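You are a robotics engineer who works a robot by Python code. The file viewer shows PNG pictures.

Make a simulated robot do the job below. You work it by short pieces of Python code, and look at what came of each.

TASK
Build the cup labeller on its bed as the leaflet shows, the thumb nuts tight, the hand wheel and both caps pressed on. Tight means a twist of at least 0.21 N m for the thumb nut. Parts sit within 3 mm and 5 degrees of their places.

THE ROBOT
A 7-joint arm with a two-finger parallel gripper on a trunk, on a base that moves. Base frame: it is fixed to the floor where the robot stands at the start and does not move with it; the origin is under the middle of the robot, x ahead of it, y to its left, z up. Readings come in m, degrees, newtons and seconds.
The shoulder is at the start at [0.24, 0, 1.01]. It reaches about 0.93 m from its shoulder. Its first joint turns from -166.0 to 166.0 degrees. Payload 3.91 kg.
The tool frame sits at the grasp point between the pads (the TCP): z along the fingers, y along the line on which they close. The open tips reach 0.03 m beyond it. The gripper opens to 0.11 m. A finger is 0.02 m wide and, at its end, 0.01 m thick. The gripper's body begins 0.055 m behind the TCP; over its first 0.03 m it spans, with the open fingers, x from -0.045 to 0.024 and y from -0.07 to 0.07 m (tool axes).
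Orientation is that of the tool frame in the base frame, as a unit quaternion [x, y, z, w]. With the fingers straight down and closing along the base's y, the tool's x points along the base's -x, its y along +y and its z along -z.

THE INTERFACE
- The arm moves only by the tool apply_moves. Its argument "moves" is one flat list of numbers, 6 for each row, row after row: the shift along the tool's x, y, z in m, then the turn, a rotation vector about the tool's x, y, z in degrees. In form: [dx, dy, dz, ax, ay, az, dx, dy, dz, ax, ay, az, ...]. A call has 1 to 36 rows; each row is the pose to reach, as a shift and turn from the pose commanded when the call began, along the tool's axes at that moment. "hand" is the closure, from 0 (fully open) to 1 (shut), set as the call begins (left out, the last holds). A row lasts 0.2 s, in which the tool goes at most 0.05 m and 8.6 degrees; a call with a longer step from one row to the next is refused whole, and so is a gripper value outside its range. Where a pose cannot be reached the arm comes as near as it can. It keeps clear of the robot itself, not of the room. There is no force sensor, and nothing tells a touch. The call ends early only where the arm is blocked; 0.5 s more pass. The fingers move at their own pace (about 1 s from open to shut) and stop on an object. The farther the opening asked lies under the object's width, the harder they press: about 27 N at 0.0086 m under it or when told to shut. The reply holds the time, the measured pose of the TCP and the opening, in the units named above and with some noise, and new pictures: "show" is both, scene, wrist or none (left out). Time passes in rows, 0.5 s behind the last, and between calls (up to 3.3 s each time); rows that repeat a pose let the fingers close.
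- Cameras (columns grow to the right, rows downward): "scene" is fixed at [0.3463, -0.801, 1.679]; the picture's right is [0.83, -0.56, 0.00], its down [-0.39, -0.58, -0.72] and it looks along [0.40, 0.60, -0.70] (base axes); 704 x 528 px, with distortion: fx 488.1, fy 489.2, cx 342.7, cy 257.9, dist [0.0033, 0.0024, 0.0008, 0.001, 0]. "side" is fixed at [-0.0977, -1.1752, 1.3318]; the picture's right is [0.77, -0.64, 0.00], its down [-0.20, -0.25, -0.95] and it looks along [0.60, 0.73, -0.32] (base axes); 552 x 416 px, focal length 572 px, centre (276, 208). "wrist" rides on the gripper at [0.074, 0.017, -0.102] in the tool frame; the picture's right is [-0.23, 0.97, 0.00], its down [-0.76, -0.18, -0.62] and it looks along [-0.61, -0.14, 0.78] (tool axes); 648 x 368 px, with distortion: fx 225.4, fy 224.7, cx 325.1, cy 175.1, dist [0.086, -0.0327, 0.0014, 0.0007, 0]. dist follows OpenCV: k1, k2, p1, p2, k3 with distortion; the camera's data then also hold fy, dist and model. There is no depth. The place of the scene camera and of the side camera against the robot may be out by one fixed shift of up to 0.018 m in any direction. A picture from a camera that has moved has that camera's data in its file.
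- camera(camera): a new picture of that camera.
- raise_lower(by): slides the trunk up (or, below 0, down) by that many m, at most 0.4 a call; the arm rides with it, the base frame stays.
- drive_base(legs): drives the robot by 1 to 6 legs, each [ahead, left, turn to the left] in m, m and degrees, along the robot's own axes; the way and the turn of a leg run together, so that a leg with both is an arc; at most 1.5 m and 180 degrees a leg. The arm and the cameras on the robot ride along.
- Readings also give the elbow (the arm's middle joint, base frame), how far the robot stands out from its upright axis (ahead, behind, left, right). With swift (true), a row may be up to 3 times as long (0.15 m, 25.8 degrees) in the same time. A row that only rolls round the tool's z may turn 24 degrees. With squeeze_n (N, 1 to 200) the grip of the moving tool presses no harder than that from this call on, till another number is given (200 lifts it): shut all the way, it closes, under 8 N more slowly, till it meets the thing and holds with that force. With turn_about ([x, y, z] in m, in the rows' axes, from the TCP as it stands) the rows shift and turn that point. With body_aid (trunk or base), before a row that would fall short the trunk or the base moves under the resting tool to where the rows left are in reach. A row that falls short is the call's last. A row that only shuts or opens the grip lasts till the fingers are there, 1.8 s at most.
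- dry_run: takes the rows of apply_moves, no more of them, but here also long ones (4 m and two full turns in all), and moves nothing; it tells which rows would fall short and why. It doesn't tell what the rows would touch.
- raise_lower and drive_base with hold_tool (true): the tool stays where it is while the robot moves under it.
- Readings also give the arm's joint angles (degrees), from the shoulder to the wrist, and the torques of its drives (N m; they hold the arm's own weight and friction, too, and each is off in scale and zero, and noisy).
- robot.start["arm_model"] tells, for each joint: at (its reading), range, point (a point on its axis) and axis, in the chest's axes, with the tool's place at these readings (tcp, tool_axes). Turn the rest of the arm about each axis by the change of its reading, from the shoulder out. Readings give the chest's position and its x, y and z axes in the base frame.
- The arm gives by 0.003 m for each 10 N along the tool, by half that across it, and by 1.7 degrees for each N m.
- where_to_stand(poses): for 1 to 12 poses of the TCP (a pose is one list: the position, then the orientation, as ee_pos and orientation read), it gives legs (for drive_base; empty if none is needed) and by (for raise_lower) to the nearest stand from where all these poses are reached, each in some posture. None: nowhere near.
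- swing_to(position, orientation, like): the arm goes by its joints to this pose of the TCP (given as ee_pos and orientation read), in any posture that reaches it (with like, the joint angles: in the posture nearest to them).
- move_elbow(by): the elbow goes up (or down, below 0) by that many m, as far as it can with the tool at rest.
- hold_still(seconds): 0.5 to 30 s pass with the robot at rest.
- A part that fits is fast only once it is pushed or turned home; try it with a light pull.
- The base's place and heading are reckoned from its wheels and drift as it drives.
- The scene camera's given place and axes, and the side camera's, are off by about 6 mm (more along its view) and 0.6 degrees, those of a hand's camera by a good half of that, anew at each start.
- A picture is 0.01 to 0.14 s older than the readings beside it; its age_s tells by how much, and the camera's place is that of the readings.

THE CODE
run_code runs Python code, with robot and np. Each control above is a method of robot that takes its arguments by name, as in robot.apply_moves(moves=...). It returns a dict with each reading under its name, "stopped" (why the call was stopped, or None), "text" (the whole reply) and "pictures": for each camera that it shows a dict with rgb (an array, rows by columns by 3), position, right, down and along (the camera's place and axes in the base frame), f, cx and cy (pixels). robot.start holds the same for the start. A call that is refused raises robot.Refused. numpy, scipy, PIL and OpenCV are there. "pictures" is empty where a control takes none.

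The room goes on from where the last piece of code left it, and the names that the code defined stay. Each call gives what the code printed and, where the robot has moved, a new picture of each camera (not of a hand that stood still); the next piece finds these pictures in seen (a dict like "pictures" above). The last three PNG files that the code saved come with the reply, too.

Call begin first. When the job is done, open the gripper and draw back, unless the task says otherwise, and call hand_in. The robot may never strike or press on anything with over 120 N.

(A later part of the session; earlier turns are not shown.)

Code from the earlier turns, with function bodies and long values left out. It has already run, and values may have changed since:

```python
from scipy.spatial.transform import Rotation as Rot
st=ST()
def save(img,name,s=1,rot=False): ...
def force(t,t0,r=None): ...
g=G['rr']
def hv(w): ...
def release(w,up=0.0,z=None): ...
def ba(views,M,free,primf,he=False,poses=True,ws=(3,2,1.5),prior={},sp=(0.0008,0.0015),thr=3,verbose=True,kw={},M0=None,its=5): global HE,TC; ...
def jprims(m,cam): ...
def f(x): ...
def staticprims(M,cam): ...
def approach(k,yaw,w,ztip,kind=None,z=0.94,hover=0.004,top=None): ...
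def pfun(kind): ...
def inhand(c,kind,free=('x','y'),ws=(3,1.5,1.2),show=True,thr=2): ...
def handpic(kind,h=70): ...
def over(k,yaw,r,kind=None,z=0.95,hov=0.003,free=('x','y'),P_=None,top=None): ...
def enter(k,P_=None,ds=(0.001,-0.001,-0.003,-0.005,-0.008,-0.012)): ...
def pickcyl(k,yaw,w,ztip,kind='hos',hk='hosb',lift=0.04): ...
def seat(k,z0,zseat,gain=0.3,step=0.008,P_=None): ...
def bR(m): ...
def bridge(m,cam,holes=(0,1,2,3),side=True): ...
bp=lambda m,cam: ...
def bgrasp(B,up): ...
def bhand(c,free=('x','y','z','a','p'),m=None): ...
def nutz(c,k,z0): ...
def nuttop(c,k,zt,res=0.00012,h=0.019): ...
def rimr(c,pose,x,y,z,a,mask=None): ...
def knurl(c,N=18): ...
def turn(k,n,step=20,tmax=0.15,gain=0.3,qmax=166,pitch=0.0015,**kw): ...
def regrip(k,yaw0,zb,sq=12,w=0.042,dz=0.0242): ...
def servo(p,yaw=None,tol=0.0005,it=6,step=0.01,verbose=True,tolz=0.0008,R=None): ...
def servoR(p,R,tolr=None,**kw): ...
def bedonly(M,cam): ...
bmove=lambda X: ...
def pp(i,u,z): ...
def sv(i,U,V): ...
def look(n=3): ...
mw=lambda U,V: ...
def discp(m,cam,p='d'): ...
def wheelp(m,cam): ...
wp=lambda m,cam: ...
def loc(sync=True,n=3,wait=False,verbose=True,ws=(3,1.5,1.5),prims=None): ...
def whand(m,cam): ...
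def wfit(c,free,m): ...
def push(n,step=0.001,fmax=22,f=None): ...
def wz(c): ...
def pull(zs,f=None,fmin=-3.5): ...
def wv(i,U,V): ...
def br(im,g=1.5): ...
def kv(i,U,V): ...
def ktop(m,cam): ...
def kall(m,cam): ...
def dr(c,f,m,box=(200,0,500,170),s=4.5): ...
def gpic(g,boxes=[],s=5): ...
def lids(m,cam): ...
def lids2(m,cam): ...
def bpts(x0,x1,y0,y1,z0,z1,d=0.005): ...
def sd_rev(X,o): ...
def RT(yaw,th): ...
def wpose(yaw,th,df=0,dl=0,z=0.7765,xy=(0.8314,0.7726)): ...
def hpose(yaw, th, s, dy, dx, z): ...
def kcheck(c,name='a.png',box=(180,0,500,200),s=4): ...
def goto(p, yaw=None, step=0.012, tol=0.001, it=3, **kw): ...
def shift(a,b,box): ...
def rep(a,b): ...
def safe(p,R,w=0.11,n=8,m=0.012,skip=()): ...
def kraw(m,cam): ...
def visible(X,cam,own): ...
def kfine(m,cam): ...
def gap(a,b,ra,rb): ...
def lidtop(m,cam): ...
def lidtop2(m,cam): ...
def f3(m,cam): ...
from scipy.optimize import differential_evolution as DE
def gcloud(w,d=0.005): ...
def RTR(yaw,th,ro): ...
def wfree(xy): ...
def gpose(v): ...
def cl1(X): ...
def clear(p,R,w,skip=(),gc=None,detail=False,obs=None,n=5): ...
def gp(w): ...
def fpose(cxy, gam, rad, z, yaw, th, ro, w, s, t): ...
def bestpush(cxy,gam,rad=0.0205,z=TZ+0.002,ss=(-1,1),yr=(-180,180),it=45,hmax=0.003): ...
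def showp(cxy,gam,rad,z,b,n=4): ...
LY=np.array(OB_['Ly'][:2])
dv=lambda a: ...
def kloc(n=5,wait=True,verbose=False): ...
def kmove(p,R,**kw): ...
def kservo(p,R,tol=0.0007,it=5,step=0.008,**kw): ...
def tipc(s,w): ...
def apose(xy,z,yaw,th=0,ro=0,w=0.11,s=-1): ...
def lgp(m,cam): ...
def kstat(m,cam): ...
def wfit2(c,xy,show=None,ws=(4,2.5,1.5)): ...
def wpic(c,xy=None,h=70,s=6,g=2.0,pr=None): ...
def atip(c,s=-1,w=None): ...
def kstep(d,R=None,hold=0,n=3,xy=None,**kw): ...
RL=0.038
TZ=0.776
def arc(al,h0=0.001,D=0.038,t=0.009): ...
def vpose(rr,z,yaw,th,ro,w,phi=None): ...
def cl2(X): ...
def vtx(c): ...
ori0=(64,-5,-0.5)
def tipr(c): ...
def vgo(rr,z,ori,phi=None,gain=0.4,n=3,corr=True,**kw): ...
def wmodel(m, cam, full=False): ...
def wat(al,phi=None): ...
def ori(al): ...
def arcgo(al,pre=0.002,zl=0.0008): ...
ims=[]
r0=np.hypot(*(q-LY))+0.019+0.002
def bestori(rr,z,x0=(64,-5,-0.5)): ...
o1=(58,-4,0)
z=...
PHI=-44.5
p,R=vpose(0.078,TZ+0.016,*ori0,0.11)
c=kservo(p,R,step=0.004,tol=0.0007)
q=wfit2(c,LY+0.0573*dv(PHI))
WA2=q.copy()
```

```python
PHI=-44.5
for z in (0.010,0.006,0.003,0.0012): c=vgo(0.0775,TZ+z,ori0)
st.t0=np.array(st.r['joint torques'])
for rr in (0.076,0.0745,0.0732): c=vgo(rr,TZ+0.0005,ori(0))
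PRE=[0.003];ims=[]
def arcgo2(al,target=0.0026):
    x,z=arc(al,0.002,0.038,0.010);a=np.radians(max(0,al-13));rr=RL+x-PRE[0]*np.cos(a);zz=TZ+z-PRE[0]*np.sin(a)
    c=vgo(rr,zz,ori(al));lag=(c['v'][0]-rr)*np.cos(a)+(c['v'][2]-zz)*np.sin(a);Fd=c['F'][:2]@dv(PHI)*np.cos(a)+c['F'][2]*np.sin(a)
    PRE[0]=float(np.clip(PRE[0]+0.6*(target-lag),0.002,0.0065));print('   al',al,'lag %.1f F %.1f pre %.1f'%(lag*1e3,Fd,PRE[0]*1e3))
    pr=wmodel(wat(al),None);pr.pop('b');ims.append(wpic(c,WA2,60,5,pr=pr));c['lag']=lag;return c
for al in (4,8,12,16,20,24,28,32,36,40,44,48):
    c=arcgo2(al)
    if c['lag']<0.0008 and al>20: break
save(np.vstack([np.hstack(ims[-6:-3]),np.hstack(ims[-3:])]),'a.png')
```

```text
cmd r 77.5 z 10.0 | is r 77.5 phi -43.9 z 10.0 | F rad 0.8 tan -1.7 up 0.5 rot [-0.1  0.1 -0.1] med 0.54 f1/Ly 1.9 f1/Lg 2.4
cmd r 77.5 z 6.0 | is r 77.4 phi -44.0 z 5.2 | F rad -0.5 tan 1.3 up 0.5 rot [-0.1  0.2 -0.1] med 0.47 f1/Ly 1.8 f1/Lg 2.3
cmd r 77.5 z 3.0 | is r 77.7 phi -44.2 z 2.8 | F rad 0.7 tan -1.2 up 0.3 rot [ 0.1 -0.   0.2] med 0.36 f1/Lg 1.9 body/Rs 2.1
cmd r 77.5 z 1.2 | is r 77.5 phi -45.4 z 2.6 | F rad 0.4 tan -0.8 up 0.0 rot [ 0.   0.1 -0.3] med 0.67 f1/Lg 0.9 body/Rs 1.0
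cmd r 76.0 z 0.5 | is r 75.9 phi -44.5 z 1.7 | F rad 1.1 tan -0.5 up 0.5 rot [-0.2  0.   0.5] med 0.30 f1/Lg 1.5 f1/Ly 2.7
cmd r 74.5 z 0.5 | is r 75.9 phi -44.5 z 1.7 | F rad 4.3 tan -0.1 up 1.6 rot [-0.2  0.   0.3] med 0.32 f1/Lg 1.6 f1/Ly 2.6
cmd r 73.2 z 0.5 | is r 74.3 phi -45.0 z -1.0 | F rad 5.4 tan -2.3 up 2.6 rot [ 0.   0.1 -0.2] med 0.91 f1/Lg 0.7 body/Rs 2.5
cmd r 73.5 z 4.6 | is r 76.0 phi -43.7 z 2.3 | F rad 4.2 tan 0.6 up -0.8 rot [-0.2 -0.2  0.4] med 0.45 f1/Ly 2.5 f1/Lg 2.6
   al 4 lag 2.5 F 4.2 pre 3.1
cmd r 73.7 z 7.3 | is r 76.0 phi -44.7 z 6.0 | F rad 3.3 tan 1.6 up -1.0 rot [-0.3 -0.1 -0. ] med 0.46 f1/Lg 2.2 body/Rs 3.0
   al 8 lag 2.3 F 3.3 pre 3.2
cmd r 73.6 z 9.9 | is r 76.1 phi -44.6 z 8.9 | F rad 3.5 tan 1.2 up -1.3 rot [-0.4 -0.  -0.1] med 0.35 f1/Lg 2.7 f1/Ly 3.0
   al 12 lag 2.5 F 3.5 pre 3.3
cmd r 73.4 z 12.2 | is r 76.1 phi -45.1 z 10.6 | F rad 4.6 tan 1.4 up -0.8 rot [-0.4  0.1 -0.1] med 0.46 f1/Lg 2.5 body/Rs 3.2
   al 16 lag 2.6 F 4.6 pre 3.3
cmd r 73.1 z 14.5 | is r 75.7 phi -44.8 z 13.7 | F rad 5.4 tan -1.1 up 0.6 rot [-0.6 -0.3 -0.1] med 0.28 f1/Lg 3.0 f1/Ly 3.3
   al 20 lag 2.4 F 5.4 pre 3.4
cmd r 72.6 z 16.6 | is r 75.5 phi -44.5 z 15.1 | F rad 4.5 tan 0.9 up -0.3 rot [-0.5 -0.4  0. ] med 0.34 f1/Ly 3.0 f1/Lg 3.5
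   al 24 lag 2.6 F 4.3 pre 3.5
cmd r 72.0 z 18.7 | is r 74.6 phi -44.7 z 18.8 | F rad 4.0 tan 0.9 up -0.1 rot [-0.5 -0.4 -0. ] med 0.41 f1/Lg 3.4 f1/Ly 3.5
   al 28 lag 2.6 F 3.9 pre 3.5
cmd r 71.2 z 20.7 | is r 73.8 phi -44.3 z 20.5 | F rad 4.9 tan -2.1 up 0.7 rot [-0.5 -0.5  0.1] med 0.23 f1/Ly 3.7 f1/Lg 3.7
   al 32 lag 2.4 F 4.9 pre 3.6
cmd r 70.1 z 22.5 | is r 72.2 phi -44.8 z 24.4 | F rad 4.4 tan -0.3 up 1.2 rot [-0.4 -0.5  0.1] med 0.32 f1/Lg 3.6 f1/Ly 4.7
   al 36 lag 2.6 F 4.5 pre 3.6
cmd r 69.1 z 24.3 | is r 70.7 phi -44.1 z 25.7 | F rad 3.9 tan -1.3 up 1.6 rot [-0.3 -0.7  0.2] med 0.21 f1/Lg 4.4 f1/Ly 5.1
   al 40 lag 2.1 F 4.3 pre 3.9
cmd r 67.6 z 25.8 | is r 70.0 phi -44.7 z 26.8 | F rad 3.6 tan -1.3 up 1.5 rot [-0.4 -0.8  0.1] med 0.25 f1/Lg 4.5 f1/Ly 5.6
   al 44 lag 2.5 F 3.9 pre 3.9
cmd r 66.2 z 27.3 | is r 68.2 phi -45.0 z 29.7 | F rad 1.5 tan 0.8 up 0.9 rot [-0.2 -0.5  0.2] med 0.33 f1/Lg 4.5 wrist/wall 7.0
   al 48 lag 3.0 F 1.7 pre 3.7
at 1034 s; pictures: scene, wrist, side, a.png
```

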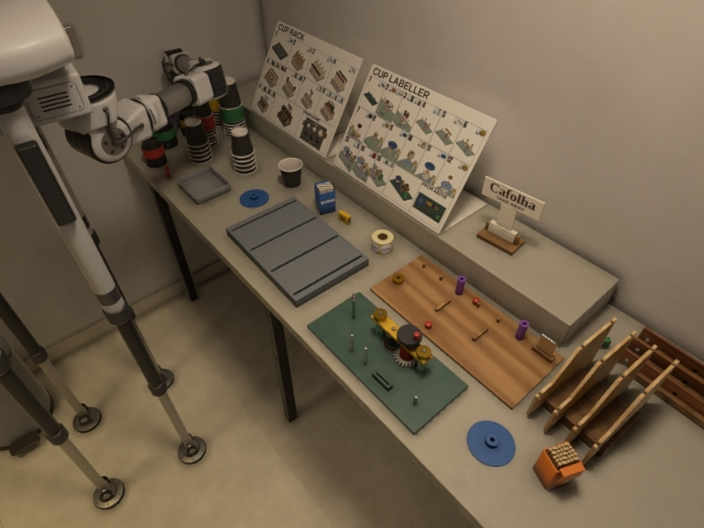

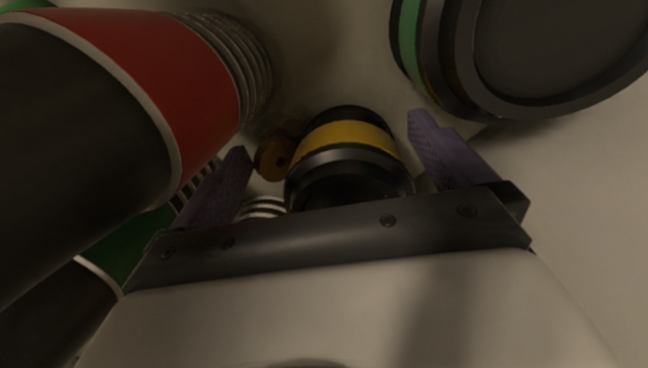

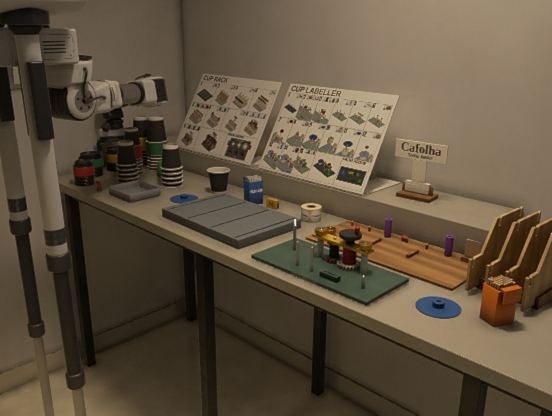

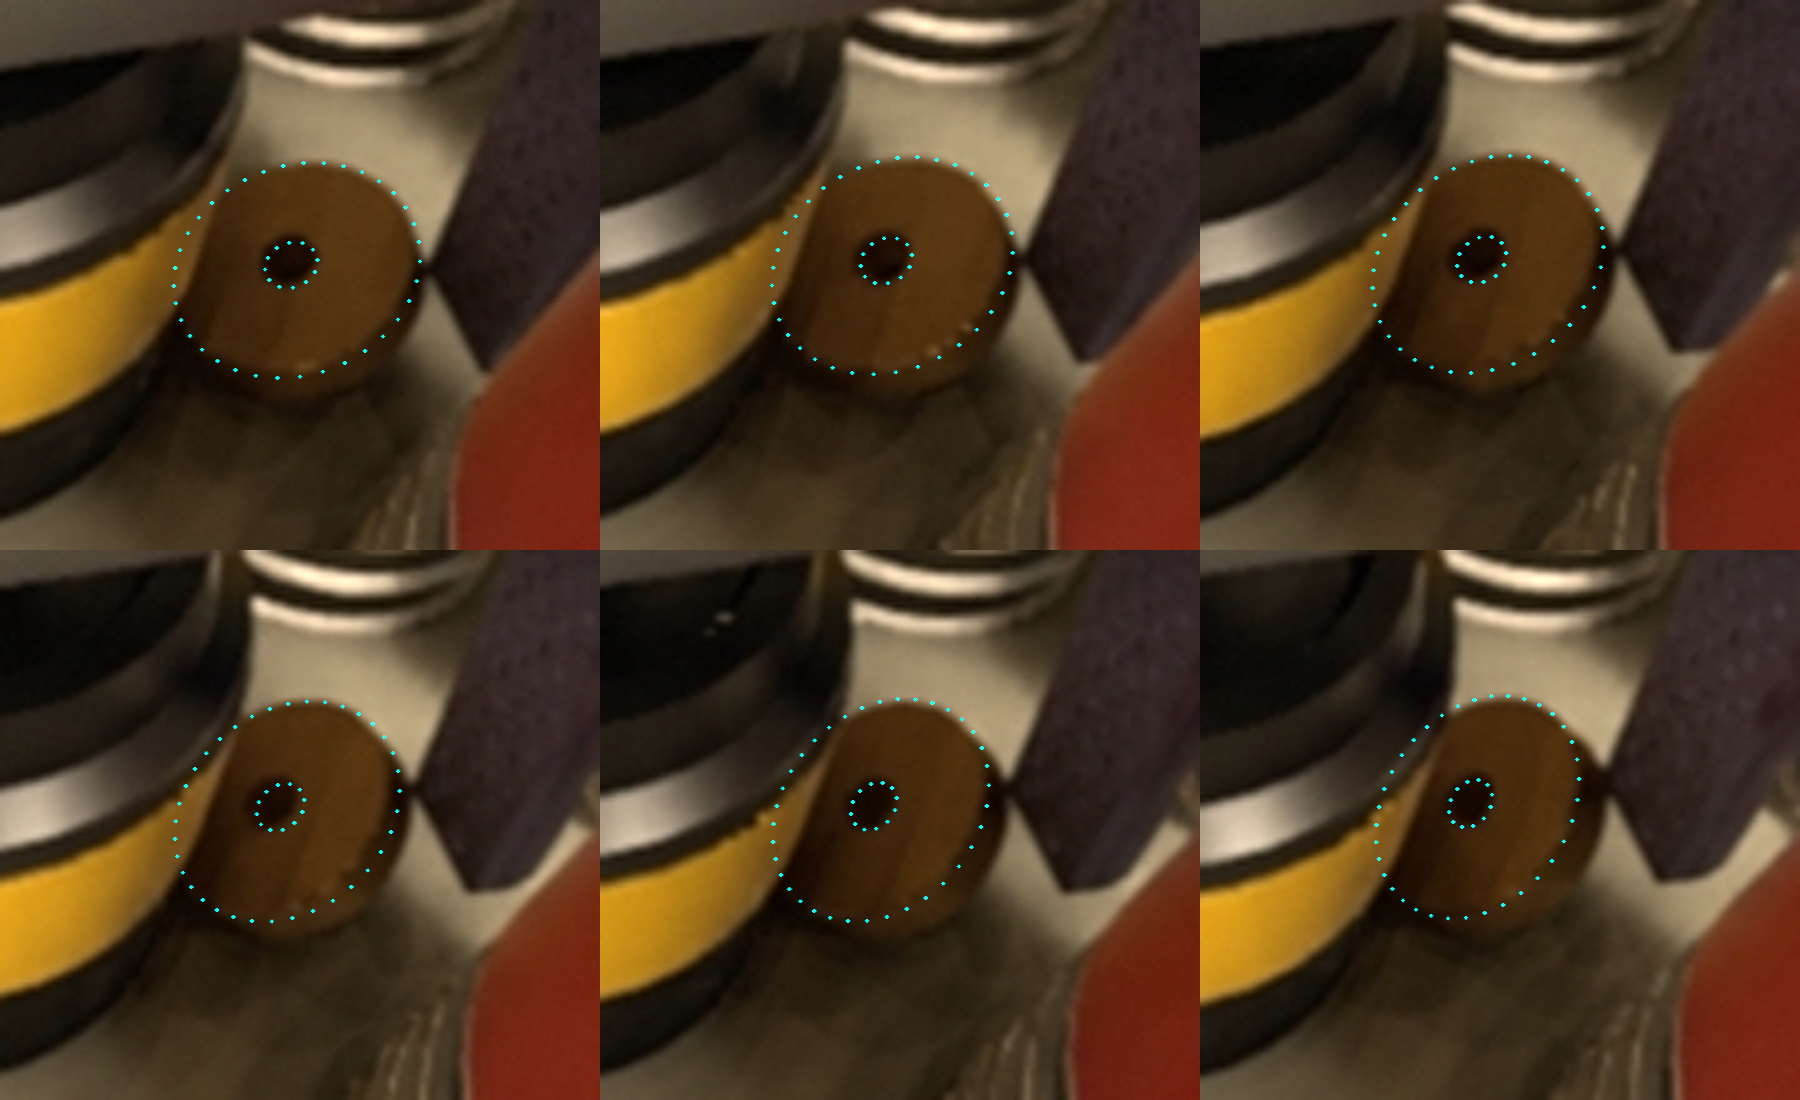

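```python
PRE[0]=0.0046;ims=[]
for al in (51,55,59,63,67,71):
    c=arcgo2(al,0.0035)
    if c['lag']<0.0012: break
save(np.vstack([np.hstack(ims[-6:-3]),np.hstack(ims[-3:])]) if len(ims)>=6 else np.hstack(ims),'a.png')
```

```text
cmd r 64.5 z 28.0 | is r 67.4 phi -45.4 z 31.1 | F rad 4.1 tan -0.9 up 2.5 rot [-0.5 -0.5 -0.1] med 0.29 f1/Lg 5.4 wrist/wall 6.2
   al 51 lag 4.3 F 4.8 pre 4.1
cmd r 63.3 z 29.5 | is r 65.6 phi -44.6 z 31.4 | F rad 3.6 tan -1.6 up 2.3 rot [-0.3 -0.6  0.1] med 0.31 wrist/wall 6.6 f1/Lg 6.7
   al 55 lag 3.0 F 4.2 pre 4.4
cmd r 61.4 z 30.4 | is r 63.6 phi -44.3 z 32.2 | F rad 3.6 tan -2.3 up 3.0 rot [-0.6 -0.6 -0.1] med 0.19 wrist/wall 5.2 f1/Lg 8.3
   al 59 lag 2.8 F 4.6 pre 4.8
cmd r 59.3 z 31.1 | is r 60.6 phi -43.7 z 33.9 | F rad 3.8 tan -2.1 up 4.9 rot [-0.3 -0.8  0.3] med 0.13 wrist/wall 5.2 f1/Lg 8.9
   al 63 lag 3.0 F 6.2 pre 5.1
cmd r 57.2 z 31.6 | is r 58.7 phi -43.3 z 34.7 | F rad 2.6 tan -1.2 up 4.9 rot [-0.5 -0.8  0.1] med 0.17 wrist/wall 4.0 f1/Lg 10.4
   al 67 lag 3.4 F 5.5 pre 5.2
cmd r 55.2 z 32.2 | is r 56.9 phi -43.8 z 35.2 | F rad 2.2 tan -0.2 up 4.5 rot [-0.6 -0.7  0.1] med 0.22 wrist/wall 4.3 f1/Lg 10.9
   al 71 lag 3.5 F 5.0 pre 5.2
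at 1037 s; pictures: scene, wrist, side, a.png
```

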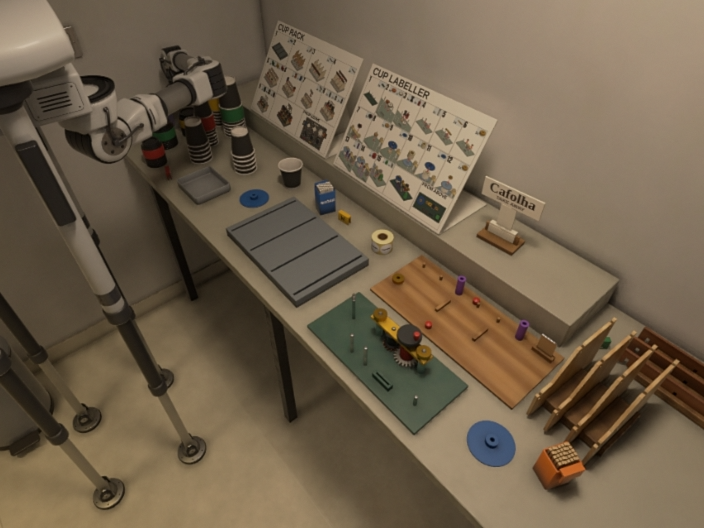

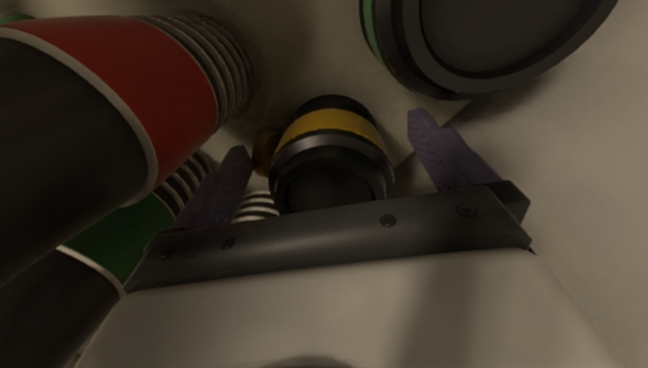

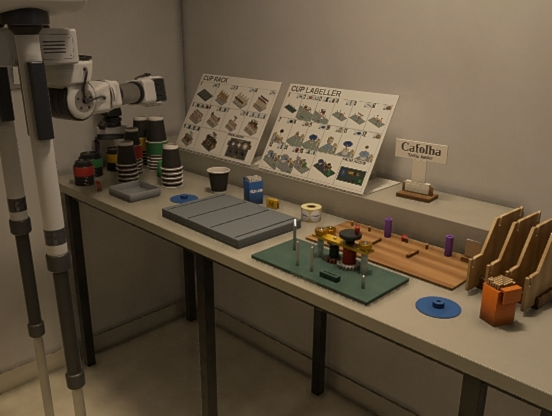

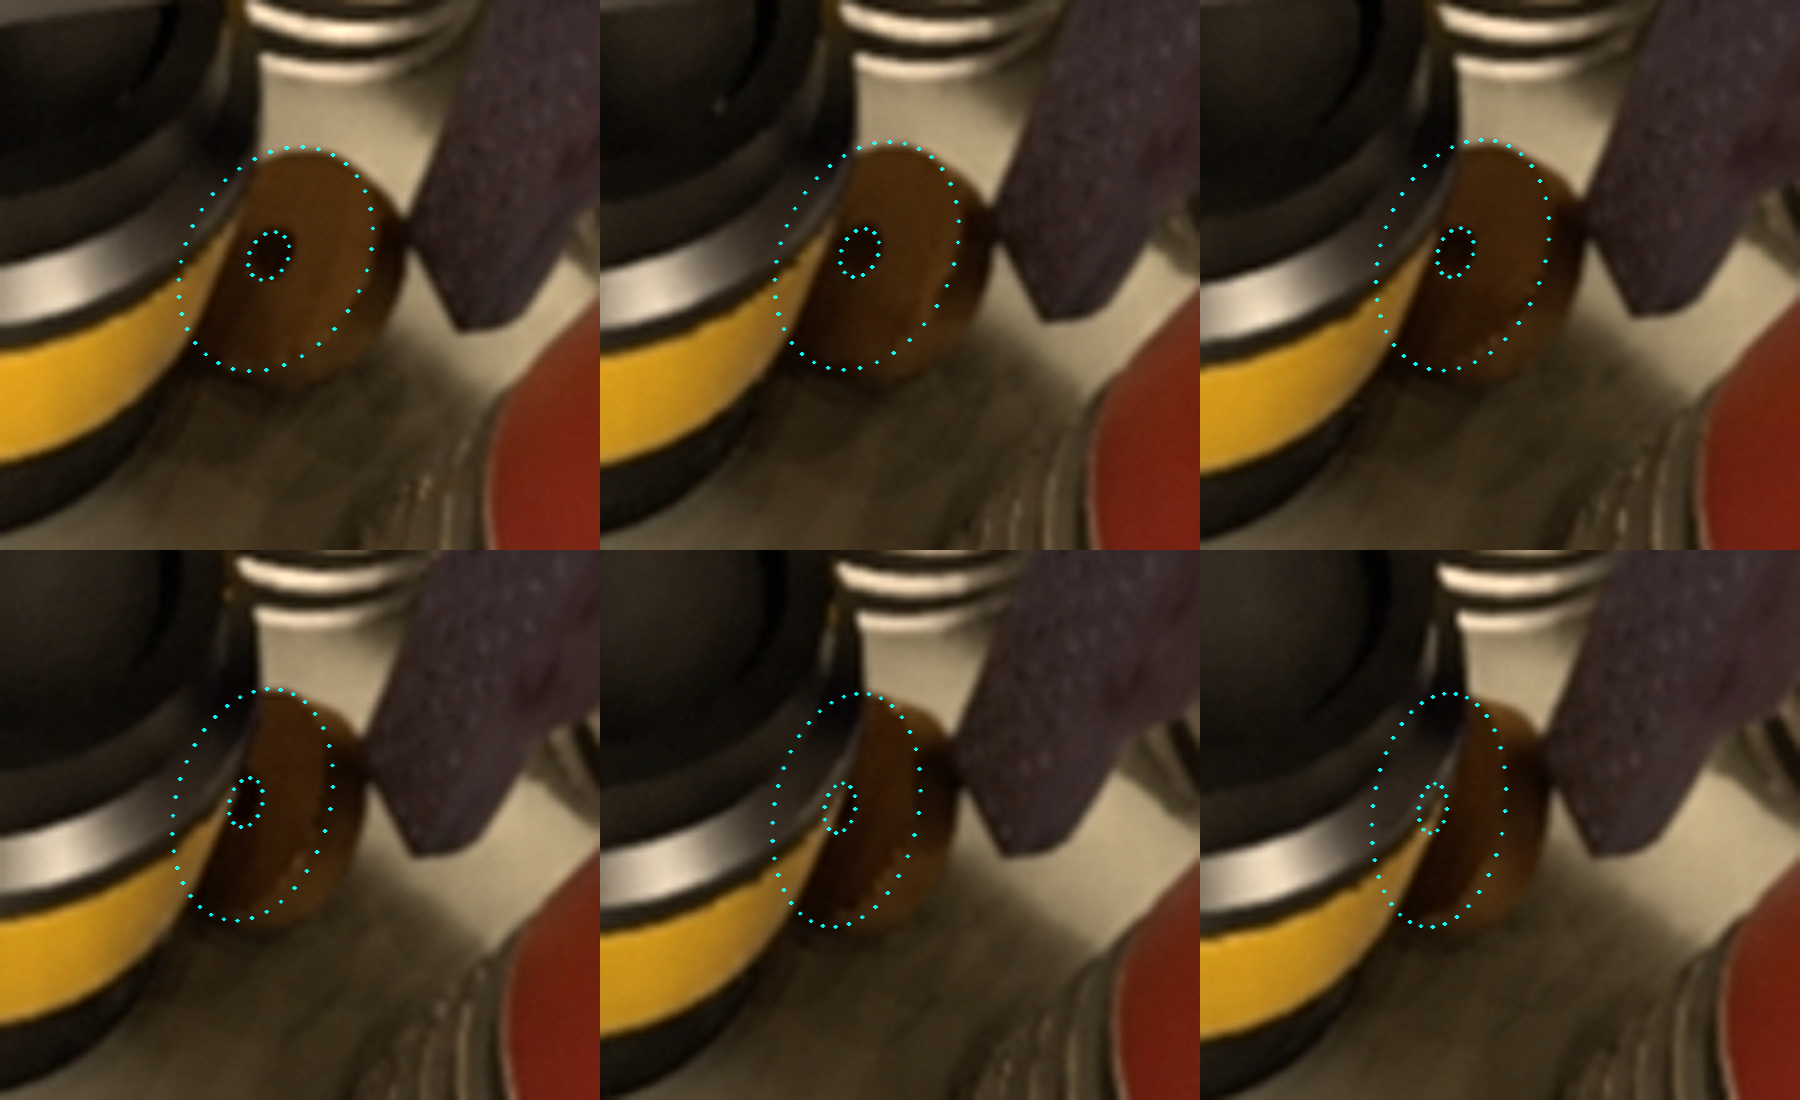

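```python
def ori(al): return (np.interp(al,[0,15,30,45,60,75,90],[62.7,61.5,60.3,58.3,56,54.5,54.5]),np.interp(al,[0,45,71,80],[-5,-6,-4.2,-2.5]),np.interp(al,[0,15,45,75],[-0.5,-2.3,-2.3,0]))
ims=[];PHI=-44.2
for al,tg in ((75,0.0035),(79,0.0033),(82,0.003),(85,0.003),(88,0.0028),(90,0.0025)):
    c=arcgo2(al,tg)
    if c['lag']<0.001: break
save(np.vstack([np.hstack(ims[-6:-3]),np.hstack(ims[-3:])]) if len(ims)>=6 else np.hstack(ims),'a.png')
```

```text
cmd r 53.1 z 32.6 | is r 53.5 phi -43.7 z 36.2 | F rad 1.1 tan 1.4 up 5.4 rot [-0.4 -0.8  0. ] med 0.19 wrist/wall 6.0 f1/Lg 10.9
   al 75 lag 3.3 F 5.3 pre 5.3
cmd r 50.9 z 32.8 | is r 51.8 phi -44.2 z 36.5 | F rad 0.7 tan 1.1 up 6.0 rot [-0.4 -0.9  0.1] med 0.18 wrist/wall 7.7 f1/Lg 10.4
   al 79 lag 3.7 F 5.8 pre 5.1
cmd r 49.4 z 33.2 | is r 50.0 phi -43.5 z 36.8 | F rad 0.3 tan 1.4 up 5.2 rot [-0.2 -0.8  0.1] med 0.17 wrist/wall 7.8 f-1/Ly 10.2
   al 82 lag 3.6 F 5.0 pre 4.7
cmd r 47.8 z 33.5 | is r 48.1 phi -44.2 z 36.9 | F rad 0.2 tan -0.1 up 5.3 rot [-0.1 -0.7  0.1] med 0.16 wrist/wall 7.1 f-1/Ly 8.3
   al 85 lag 3.3 F 5.1 pre 4.6
cmd r 46.1 z 33.6 | is r 46.0 phi -43.7 z 36.9 | F rad -0.3 tan 2.3 up 4.3 rot [ 0.  -0.6  0.2] med 0.23 wrist/wall 6.0 f-1/Ly 6.4
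   al 88 lag 3.1 F 4.0 pre 4.4
cmd r 45.0 z 33.7 | is r 45.1 phi -44.2 z 37.1 | F rad 0.2 tan 1.1 up 4.3 rot [-0.1 -0.7  0.1] med 0.20 wrist/wall 5.1 f-1/Ly 5.4
   al 90 lag 3.3 F 4.2 pre 3.9
at 1040 s; pictures: scene, wrist, side, a.png
```

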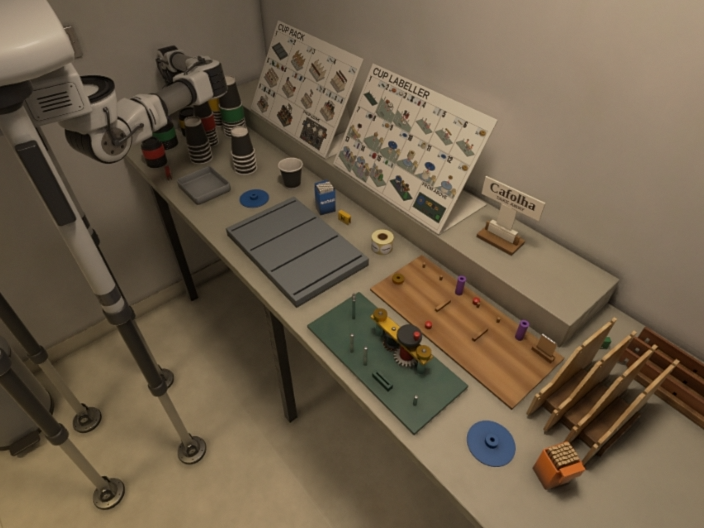

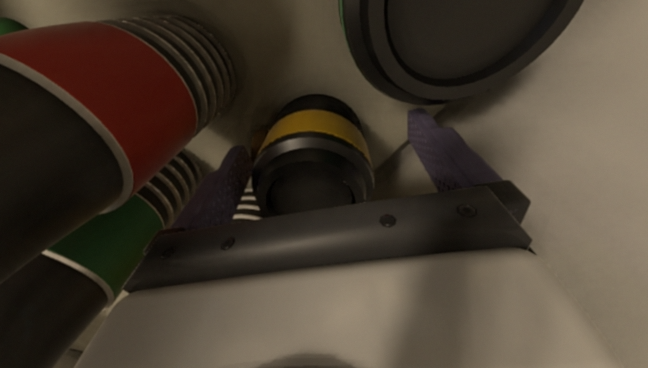

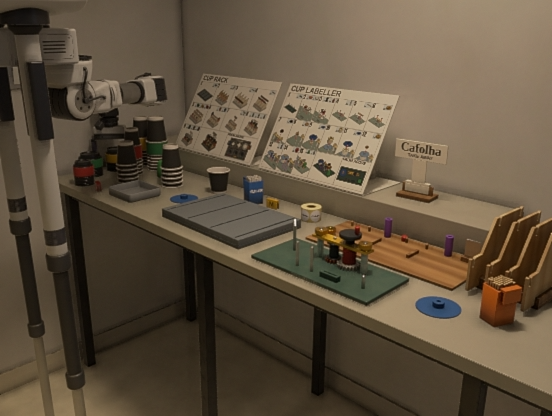

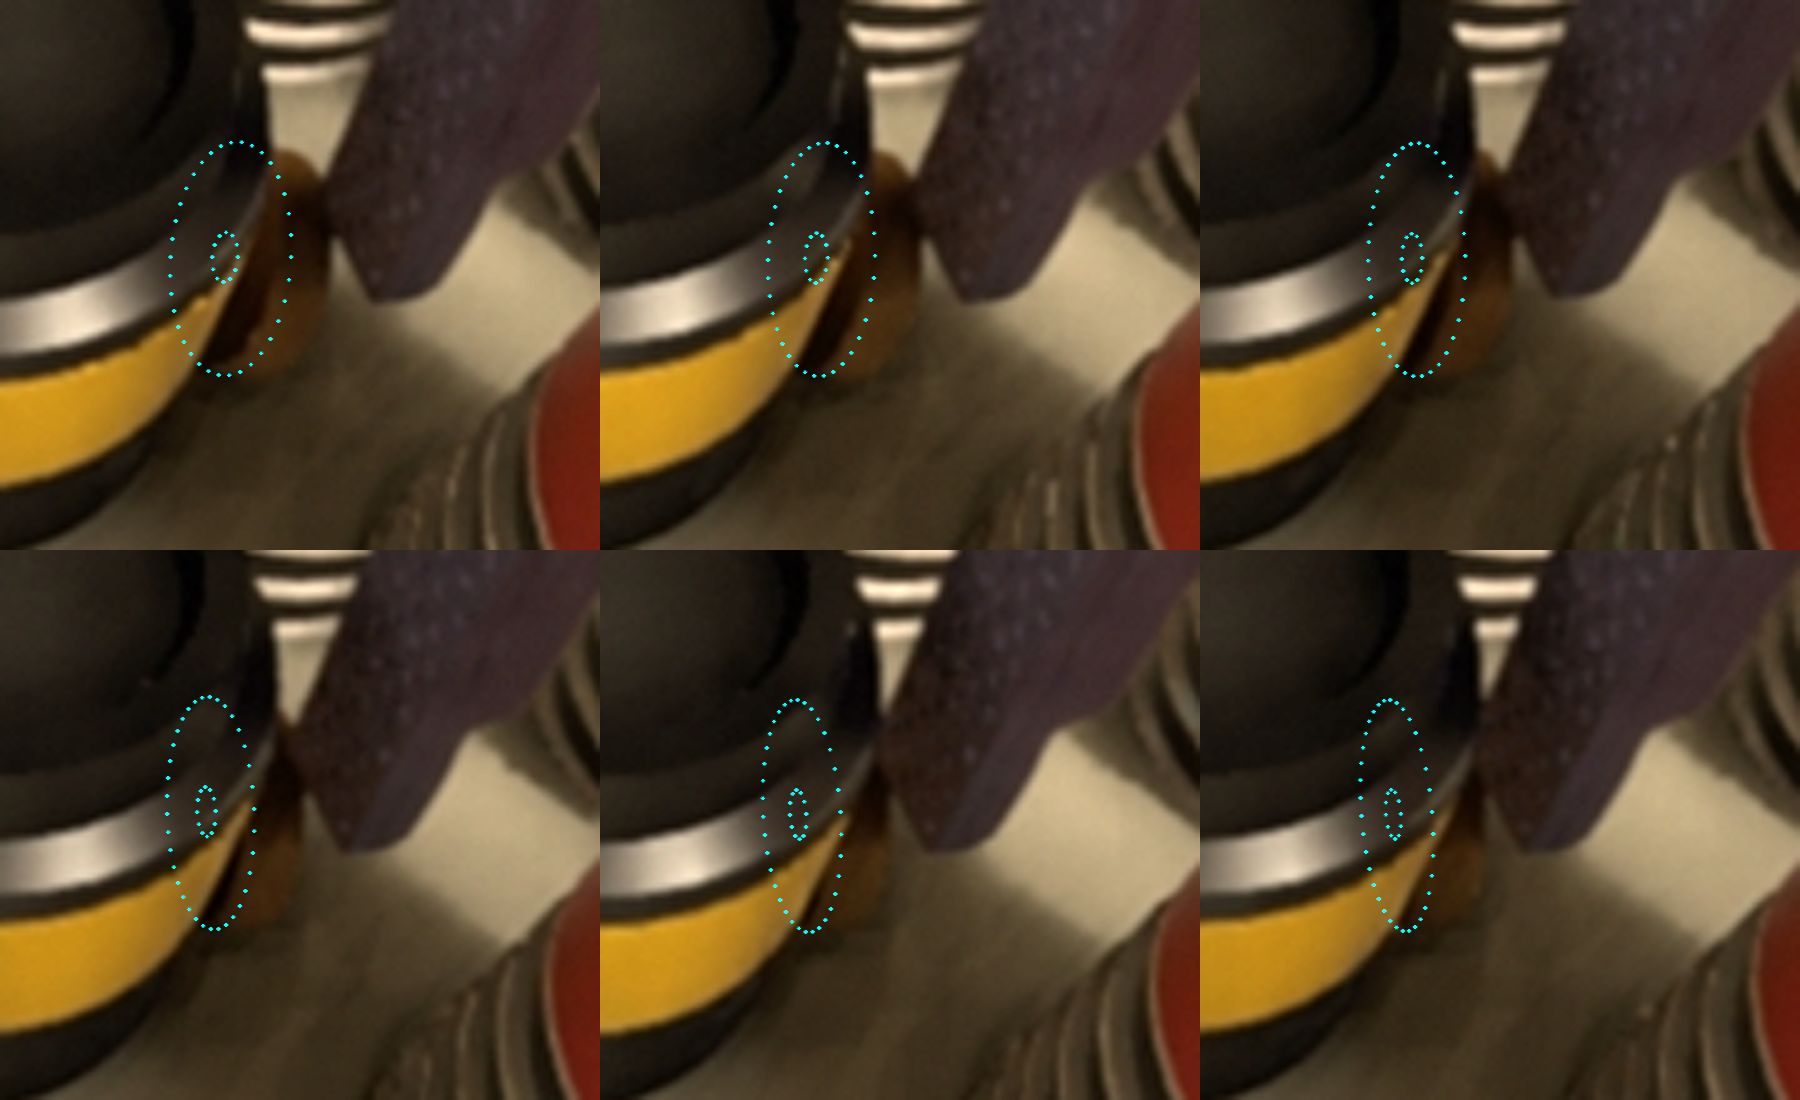

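```python
ims=[];oo=ori(90)
for rr,z in ((0.045,0.036),(0.045,0.039),(0.045,0.043),(0.053,0.044)):
    c=vgo(rr,TZ+z,oo,corr=False,n=5);pr=wmodel(wat(90),None);pr.pop('t');ims.append(wpic(c,WA2,60,5,2.6,pr=pr))
save(np.hstack(ims[1:]),'a.png')
def opose(phi,z,gap=0.0,w=0.11,dt=0.0,th=0,ro=0):
    # pad A flat on the upright washer's outer face (r = 48 mm), middle of the pad dt along the way round
    R=RTR(phi+90,th,ro);q=R@np.array([0.0016,-w/2,0.0343]);return np.r_[LY+(0.048+gap)*dv(phi)+dt*dv(phi-90),z]-q,R
for w in (0.095,0.10):
  for phi in (-44,-60,-75,-90,-100,-110):
    print(w,phi,clear(*opose(phi,TZ+0.010,0,w),w,detail=True,n=5))
```

```text
cmd r 45.0 z 36.0 | is r 44.5 phi -44.0 z 37.1 | F rad -0.4 tan 0.5 up 0.9 rot [-0.  -0.5  0.1] med 0.21 wrist/wall 4.7 f-1/Ly 4.9
cmd r 45.0 z 39.0 | is r 45.5 phi -45.4 z 38.0 | F rad -0.2 tan -0.7 up -1.2 rot [ 0.1 -0.1  0.1] med 0.19 f-1/Ly 6.1 wrist/wall 6.8
cmd r 45.0 z 43.0 | is r 45.4 phi -45.3 z 41.1 | F rad -0.4 tan 1.0 up -1.6 rot [-0.   0.1  0.2] med 0.20 f-1/Ly 6.1 wrist/wall 6.5
cmd r 53.0 z 44.0 | is r 53.0 phi -44.1 z 43.4 | F rad -0.4 tan 1.0 up -0.1 rot [-0.1 -0.1  0.1] med 0.22 f1/Lg 10.5 wrist/wall 11.3
0.095 -44 body/wall 7.2 f1/Ly 7.8 f-1/Ly 8.8 wrist/wall 8.9 f1/wall 11.5
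0.095 -60 f1/wall 4.9 body/wall 5.2 f1/Ly 7.8 f-1/Ly 8.8 wrist/wall 9.5
0.095 -75 f1/wall 3.0 body/wall 7.6 f1/Ly 7.8 f-1/Ly 8.8 f-1/Rs 10.2
0.095 -90 f1/wall 3.1 f1/Ly 7.8 f-1/Ly 8.8 body/wall 8.8 f-1/Rs 9.6
0.095 -100 cam/wall -0.5 f1/wall 3.4 body/wall 6.8 f1/Ly 7.8 f-1/Ly 8.8
0.095 -110 cam/wall -14.4 f1/wall 5.6 body/wall 6.6 f1/Ly 7.8 f-1/Ly 8.8
0.1 -44 body/wall 5.2 wrist/wall 7.0 f1/wall 7.7 f-1/Ly 8.8 f1/Ly 12.8
0.1 -60 f1/wall 0.3 body/wall 2.9 wrist/wall 7.2 f-1/Ly 8.8 f-1/Rs 11.6
0.1 -75 f1/wall -2.0 body/wall 5.1 wrist/wall 7.9 f-1/Ly 8.8 f-1/Rs 10.2
0.1 -90 f1/wall -1.9 body/wall 6.3 wrist/wall 7.9 f-1/Ly 8.8 f-1/Rs 9.6
0.1 -100 cam/wall -2.9 f1/wall -1.4 body/wall 4.4 wrist/wall 8.0 f-1/Ly 8.8
0.1 -110 cam/wall -16.7 f1/wall 1.1 body/wall 4.4 f-1/Ly 8.8 wrist/wall 8.9
at 1043 s; pictures: scene, wrist, side, a.png
```

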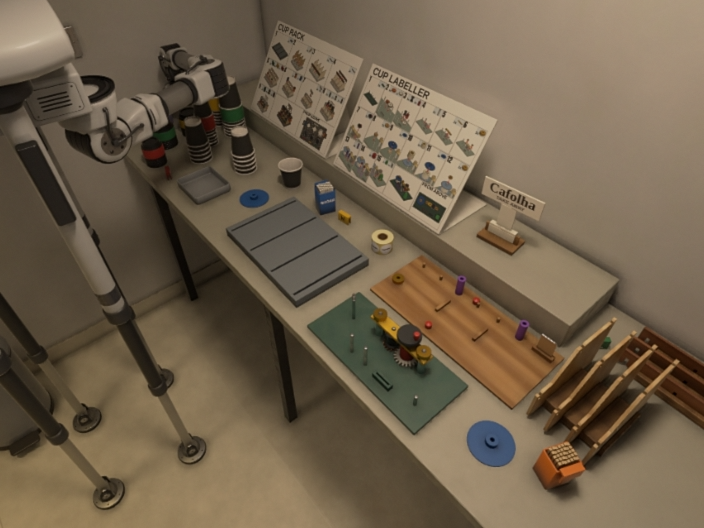

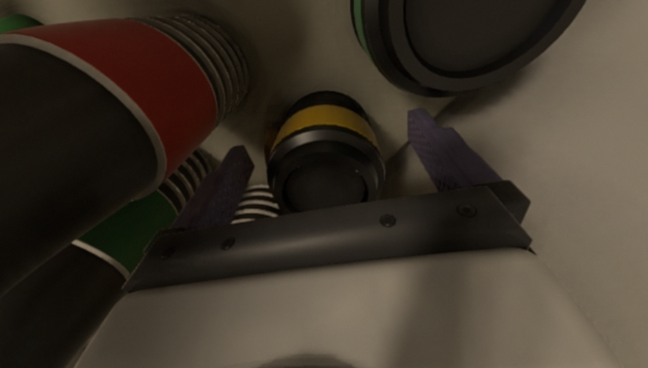

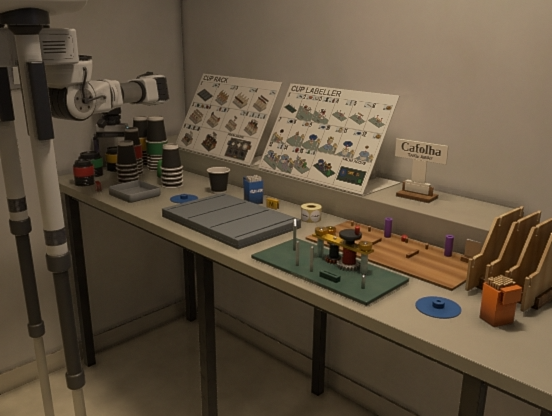

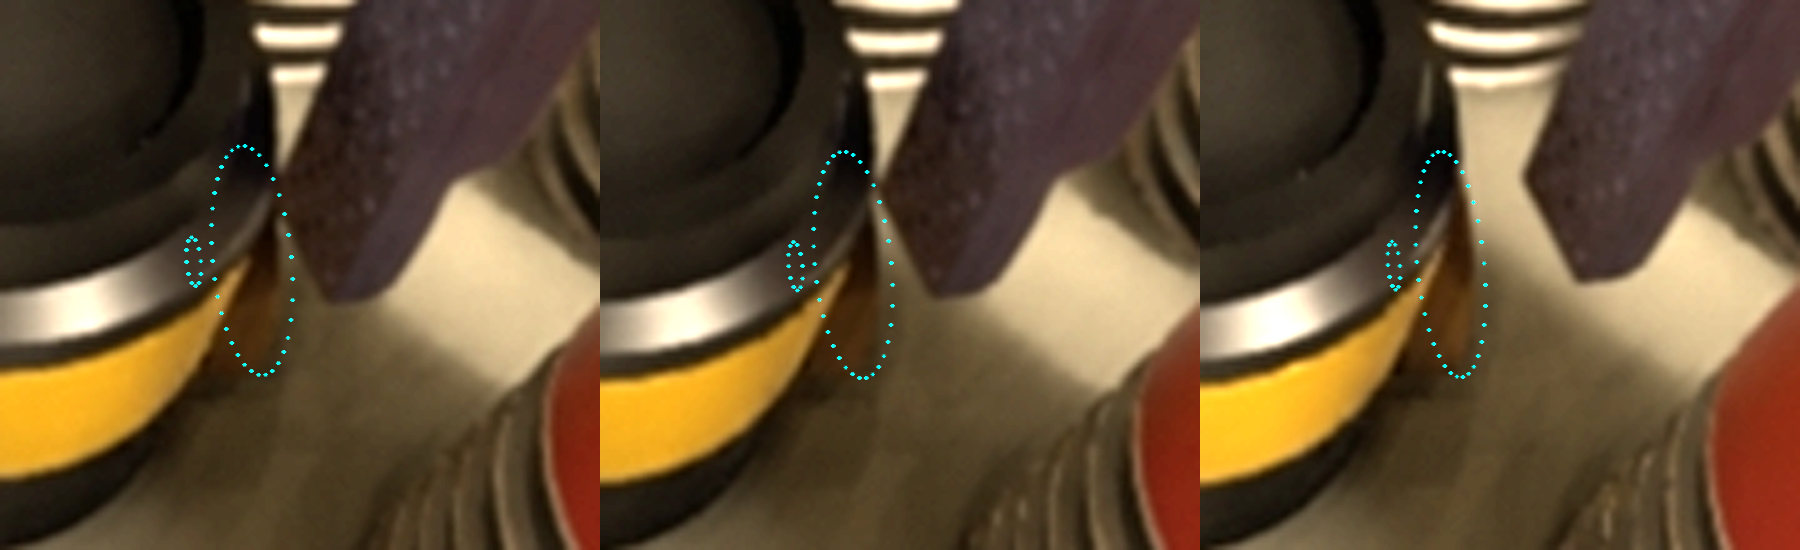

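```python
WO=0.095
p,R=opose(-45,TZ+0.044,0.004,0.11,-0.004);print(safe(p,R,m=0.002));kmove(p,R,step=0.004,astep=3)
p,R=opose(-45,TZ+0.044,0.004,0.102,-0.004);kmove(p,R,hand=hv(0.102),hold=2,step=0.002)
p,R=opose(-45,TZ+0.044,0.004,WO,-0.004);kmove(p,R,hand=hv(WO),hold=3,step=0.002);print(st.r['width']);WO=round(st.r['width'],4)
p,R=opose(-45,TZ+0.044,0.003,WO,-0.004);c=kservo(p,R,tol=0.0007)
GCO=gcloud(WO,0.004)
def wup(phi,dt=0,r=0.0425):
    xy=LY+r*dv(phi)+dt*dv(phi-90);return dict(x=xy[0],y=xy[1],z=TZ+0.019,al=90,az=phi)
def ogo(phi,z,gap,dt,dw=0.0,n=3,pic=True):
    p,R=opose(phi,z,gap,WO,dt);kmove(p,R,step=0.004,astep=3,roll=3);c=kloc(n,wait=False);F=force(st.r['joint torques'],st.t0);u=dv(phi);t=dv(phi-90);e=c['tool'][0]-p;c['F']=F;c['lag']=e[:2]@u;c['e']=e
    q=(c['tool'][0]+c['tool'][1]@np.array([0.0016,-st.r['width']/2,0.0343]))[:2]-LY;c['rp']=q@u
    print('phi %.0f gap %.1f | pad r %.1f t %.1f (cmd %.1f) dz %.1f | F rad %.1f along %.1f up %.1f w %.1f'%(phi,gap*1e3,q@u*1e3,q@t*1e3,dt*1e3,e[2]*1e3,F[:2]@u,F[:2]@t,F[2],st.r['width']*1e3),np.degrees(Rot.from_matrix(c['tool'][1]@R.T).as_rotvec()).round(1),'n %d med %.2f'%(c['n'],c['med']),clear(*c['tool'],WO,gc=GCO,detail=True,n=2))
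    st.p=st.p+np.r_[t*np.clip(0.3*(e[:2]@t),-0.0004,0.0004),0]
    if pic:
        m=wup(phi,dw);pr=wmodel(m,None);pr.pop('t');pr.pop('h');ims.append(wpic(c,[m['x'],m['y']],60,5,2.6,pr=pr))
    return c
ims=[];st.t0=np.array(st.r['joint torques'])
for z in (0.036,0.028,0.018,0.010): c=ogo(-45,TZ+z,0.003,-0.004,pic=z<0.011)
st.t0=np.array(st.r['joint torques'])
for g in (0.001,-0.0005,-0.002,-0.003,-0.004,-0.005):
    c=ogo(-45,TZ+0.010,g,-0.004)
    if c['lag']>0.0022: break
GAP=g;save(np.hstack([ims[0],ims[-1]]),'a.png')
```

```text
Traceback (most recent call last):
  File "code134", line 2, in <module>
    p,R=opose(-45,TZ+0.044,0.004,0.11,-0.004);print(safe(p,R,m=0.002));kmove(p,R,step=0.004,astep=3)
                                                    ~~~~^^^^^^^^^^^^^
  File "code109", line 7, in safe
    v=min(clear(st.p+(np.array(p)-st.p)*s,sl(s).as_matrix(),w,skip,g) for s in np.linspace(0,1,n+1)[1:]);assert v>m,('clearance',v);return v
                                                                                                                ^^^
AssertionError: ('clearance', np.float64(-0.00014142212850043467))
at 1043 s; pictures: none, as the robot has not moved
```

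```python
print(clear(st.p+[0,0,0.002],st.R,0.095,detail=True))
kmove(st.p+[0,0,0.002],st.R,hand=hv(0.095),hold=3);print(st.r['width']);WO=round(st.r['width'],4)
p,R=opose(-45,TZ+0.046,0.003,WO,-0.004);print(safe(p,R,WO,m=0.002));c=kservo(p,R,tol=0.0007,step=0.004,astep=3,roll=3)
GCO=gcloud(WO,0.004)
def wup(phi,dt=0,r=0.0425):
    xy=LY+r*dv(phi)+dt*dv(phi-90);return dict(x=xy[0],y=xy[1],z=TZ+0.019,al=90,az=phi)
def ogo(phi,z,gap,dt,dw=0.0,n=3,pic=True):
    p,R=opose(phi,z,gap,WO,dt);kmove(p,R,step=0.004,astep=3,roll=3);c=kloc(n,wait=False);F=force(st.r['joint torques'],st.t0);u=dv(phi);t=dv(phi-90);e=c['tool'][0]-p;c['F']=F;c['lag']=e[:2]@u;c['e']=e
    q=(c['tool'][0]+c['tool'][1]@np.array([0.0016,-st.r['width']/2,0.0343]))[:2]-LY;c['rp']=q@u
    print('phi %.0f gap %.1f | pad r %.1f t %.1f (cmd %.1f) dz %.1f | F rad %.1f along %.1f up %.1f w %.1f'%(phi,gap*1e3,q@u*1e3,q@t*1e3,dt*1e3,e[2]*1e3,F[:2]@u,F[:2]@t,F[2],st.r['width']*1e3),np.degrees(Rot.from_matrix(c['tool'][1]@R.T).as_rotvec()).round(1),'n %d med %.2f'%(c['n'],c['med']),clear(*c['tool'],WO,gc=GCO,detail=True,n=2))
    st.p=st.p+np.r_[t*np.clip(0.3*(e[:2]@t),-0.0004,0.0004),0]
    if pic:
        m=wup(phi,dw);pr=wmodel(m,None);pr.pop('t');pr.pop('h');ims.append(wpic(c,[m['x'],m['y']],60,5,2.6,pr=pr))
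    return c
ims=[];st.t0=np.array(st.r['joint torques'])
for z in (0.036,0.028,0.018,0.010): c=ogo(-45,TZ+z,0.003,-0.004,pic=z<0.011)
st.t0=np.array(st.r['joint torques'])
for g in (0.001,-0.0005,-0.002,-0.003,-0.004,-0.005):
    c=ogo(-45,TZ+0.010,g,-0.004)
    if c['lag']>0.0022: break
GAP=g;save(np.hstack([ims[0],ims[-1]]),'a.png')
```

```text
f-1/Ly 6.2 f1/Ly 11.4 wrist/wall 11.7 f1/Lg 11.8 body/Rs 14.5
0.095
0.004841870986596379
kservo 4 err [0.4 0.5 0.3] [-0.15  0.08  0.2 ] n 109 med 0.14 sd [0.1 0.2 0.1] q7 -133.8 | f1/Ly 4.9 body/wall 6.0 wrist/wall 7.6
phi -45 gap 3.0 | pad r 50.8 t -3.9 (cmd -4.0) dz 0.7 | F rad -0.5 along -1.4 up -0.4 w 95.0 [-0.2  0.1  0.2] n 100 med 0.19 f1/Ly 5.0 body/wall 6.4
phi -45 gap 3.0 | pad r 50.6 t -3.7 (cmd -4.0) dz 2.4 | F rad -1.0 along -2.4 up 0.6 w 95.0 [-0.1  0.2  0.2] n 91 med 0.23 f1/Ly 5.2 body/wall 6.6
phi -45 gap 3.0 | pad r 48.9 t -4.6 (cmd -4.0) dz 2.4 | F rad -1.3 along -2.8 up -0.1 w 95.0 [-0.2  0.1  0. ] n 52 med 0.68 body/wall 4.2 wrist/wall 5.7
phi -45 gap 3.0 | pad r 52.0 t -4.5 (cmd -4.0) dz 2.3 | F rad -0.0 along -0.4 up 0.6 w 95.0 [-0.1  0.2  0.2] n 84 med 0.25 f1/Ly 3.8 body/wall 7.2
phi -45 gap 1.0 | pad r 50.0 t -4.2 (cmd -4.0) dz 2.4 | F rad -0.7 along -1.6 up -1.2 w 95.0 [-0.1  0.2  0.2] n 86 med 0.29 f1/Ly 5.7 body/wall 5.8
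phi -45 gap -0.5 | pad r 48.8 t -4.6 (cmd -4.0) dz -3.4 | F rad 0.4 along 0.0 up 0.5 w 95.0 [ 0.3  0.2 -0.3] n 62 med 0.24 body/wall 4.8 f1/Ly 6.7
phi -45 gap -2.0 | pad r 47.7 t -4.5 (cmd -4.0) dz 1.5 | F rad 0.4 along -3.8 up -1.1 w 95.3 [-0.   0.2  0.2] n 89 med 0.24 body/wall 3.8 wrist/wall 5.7
phi -45 gap -3.0 | pad r 47.8 t -4.2 (cmd -4.0) dz 1.4 | F rad 3.7 along -1.4 up -0.6 w 95.6 [-0.   0.1  0.2] n 88 med 0.24 body/wall 4.0 wrist/wall 5.9
at 1053 s; pictures: scene, wrist, side, a.png
```

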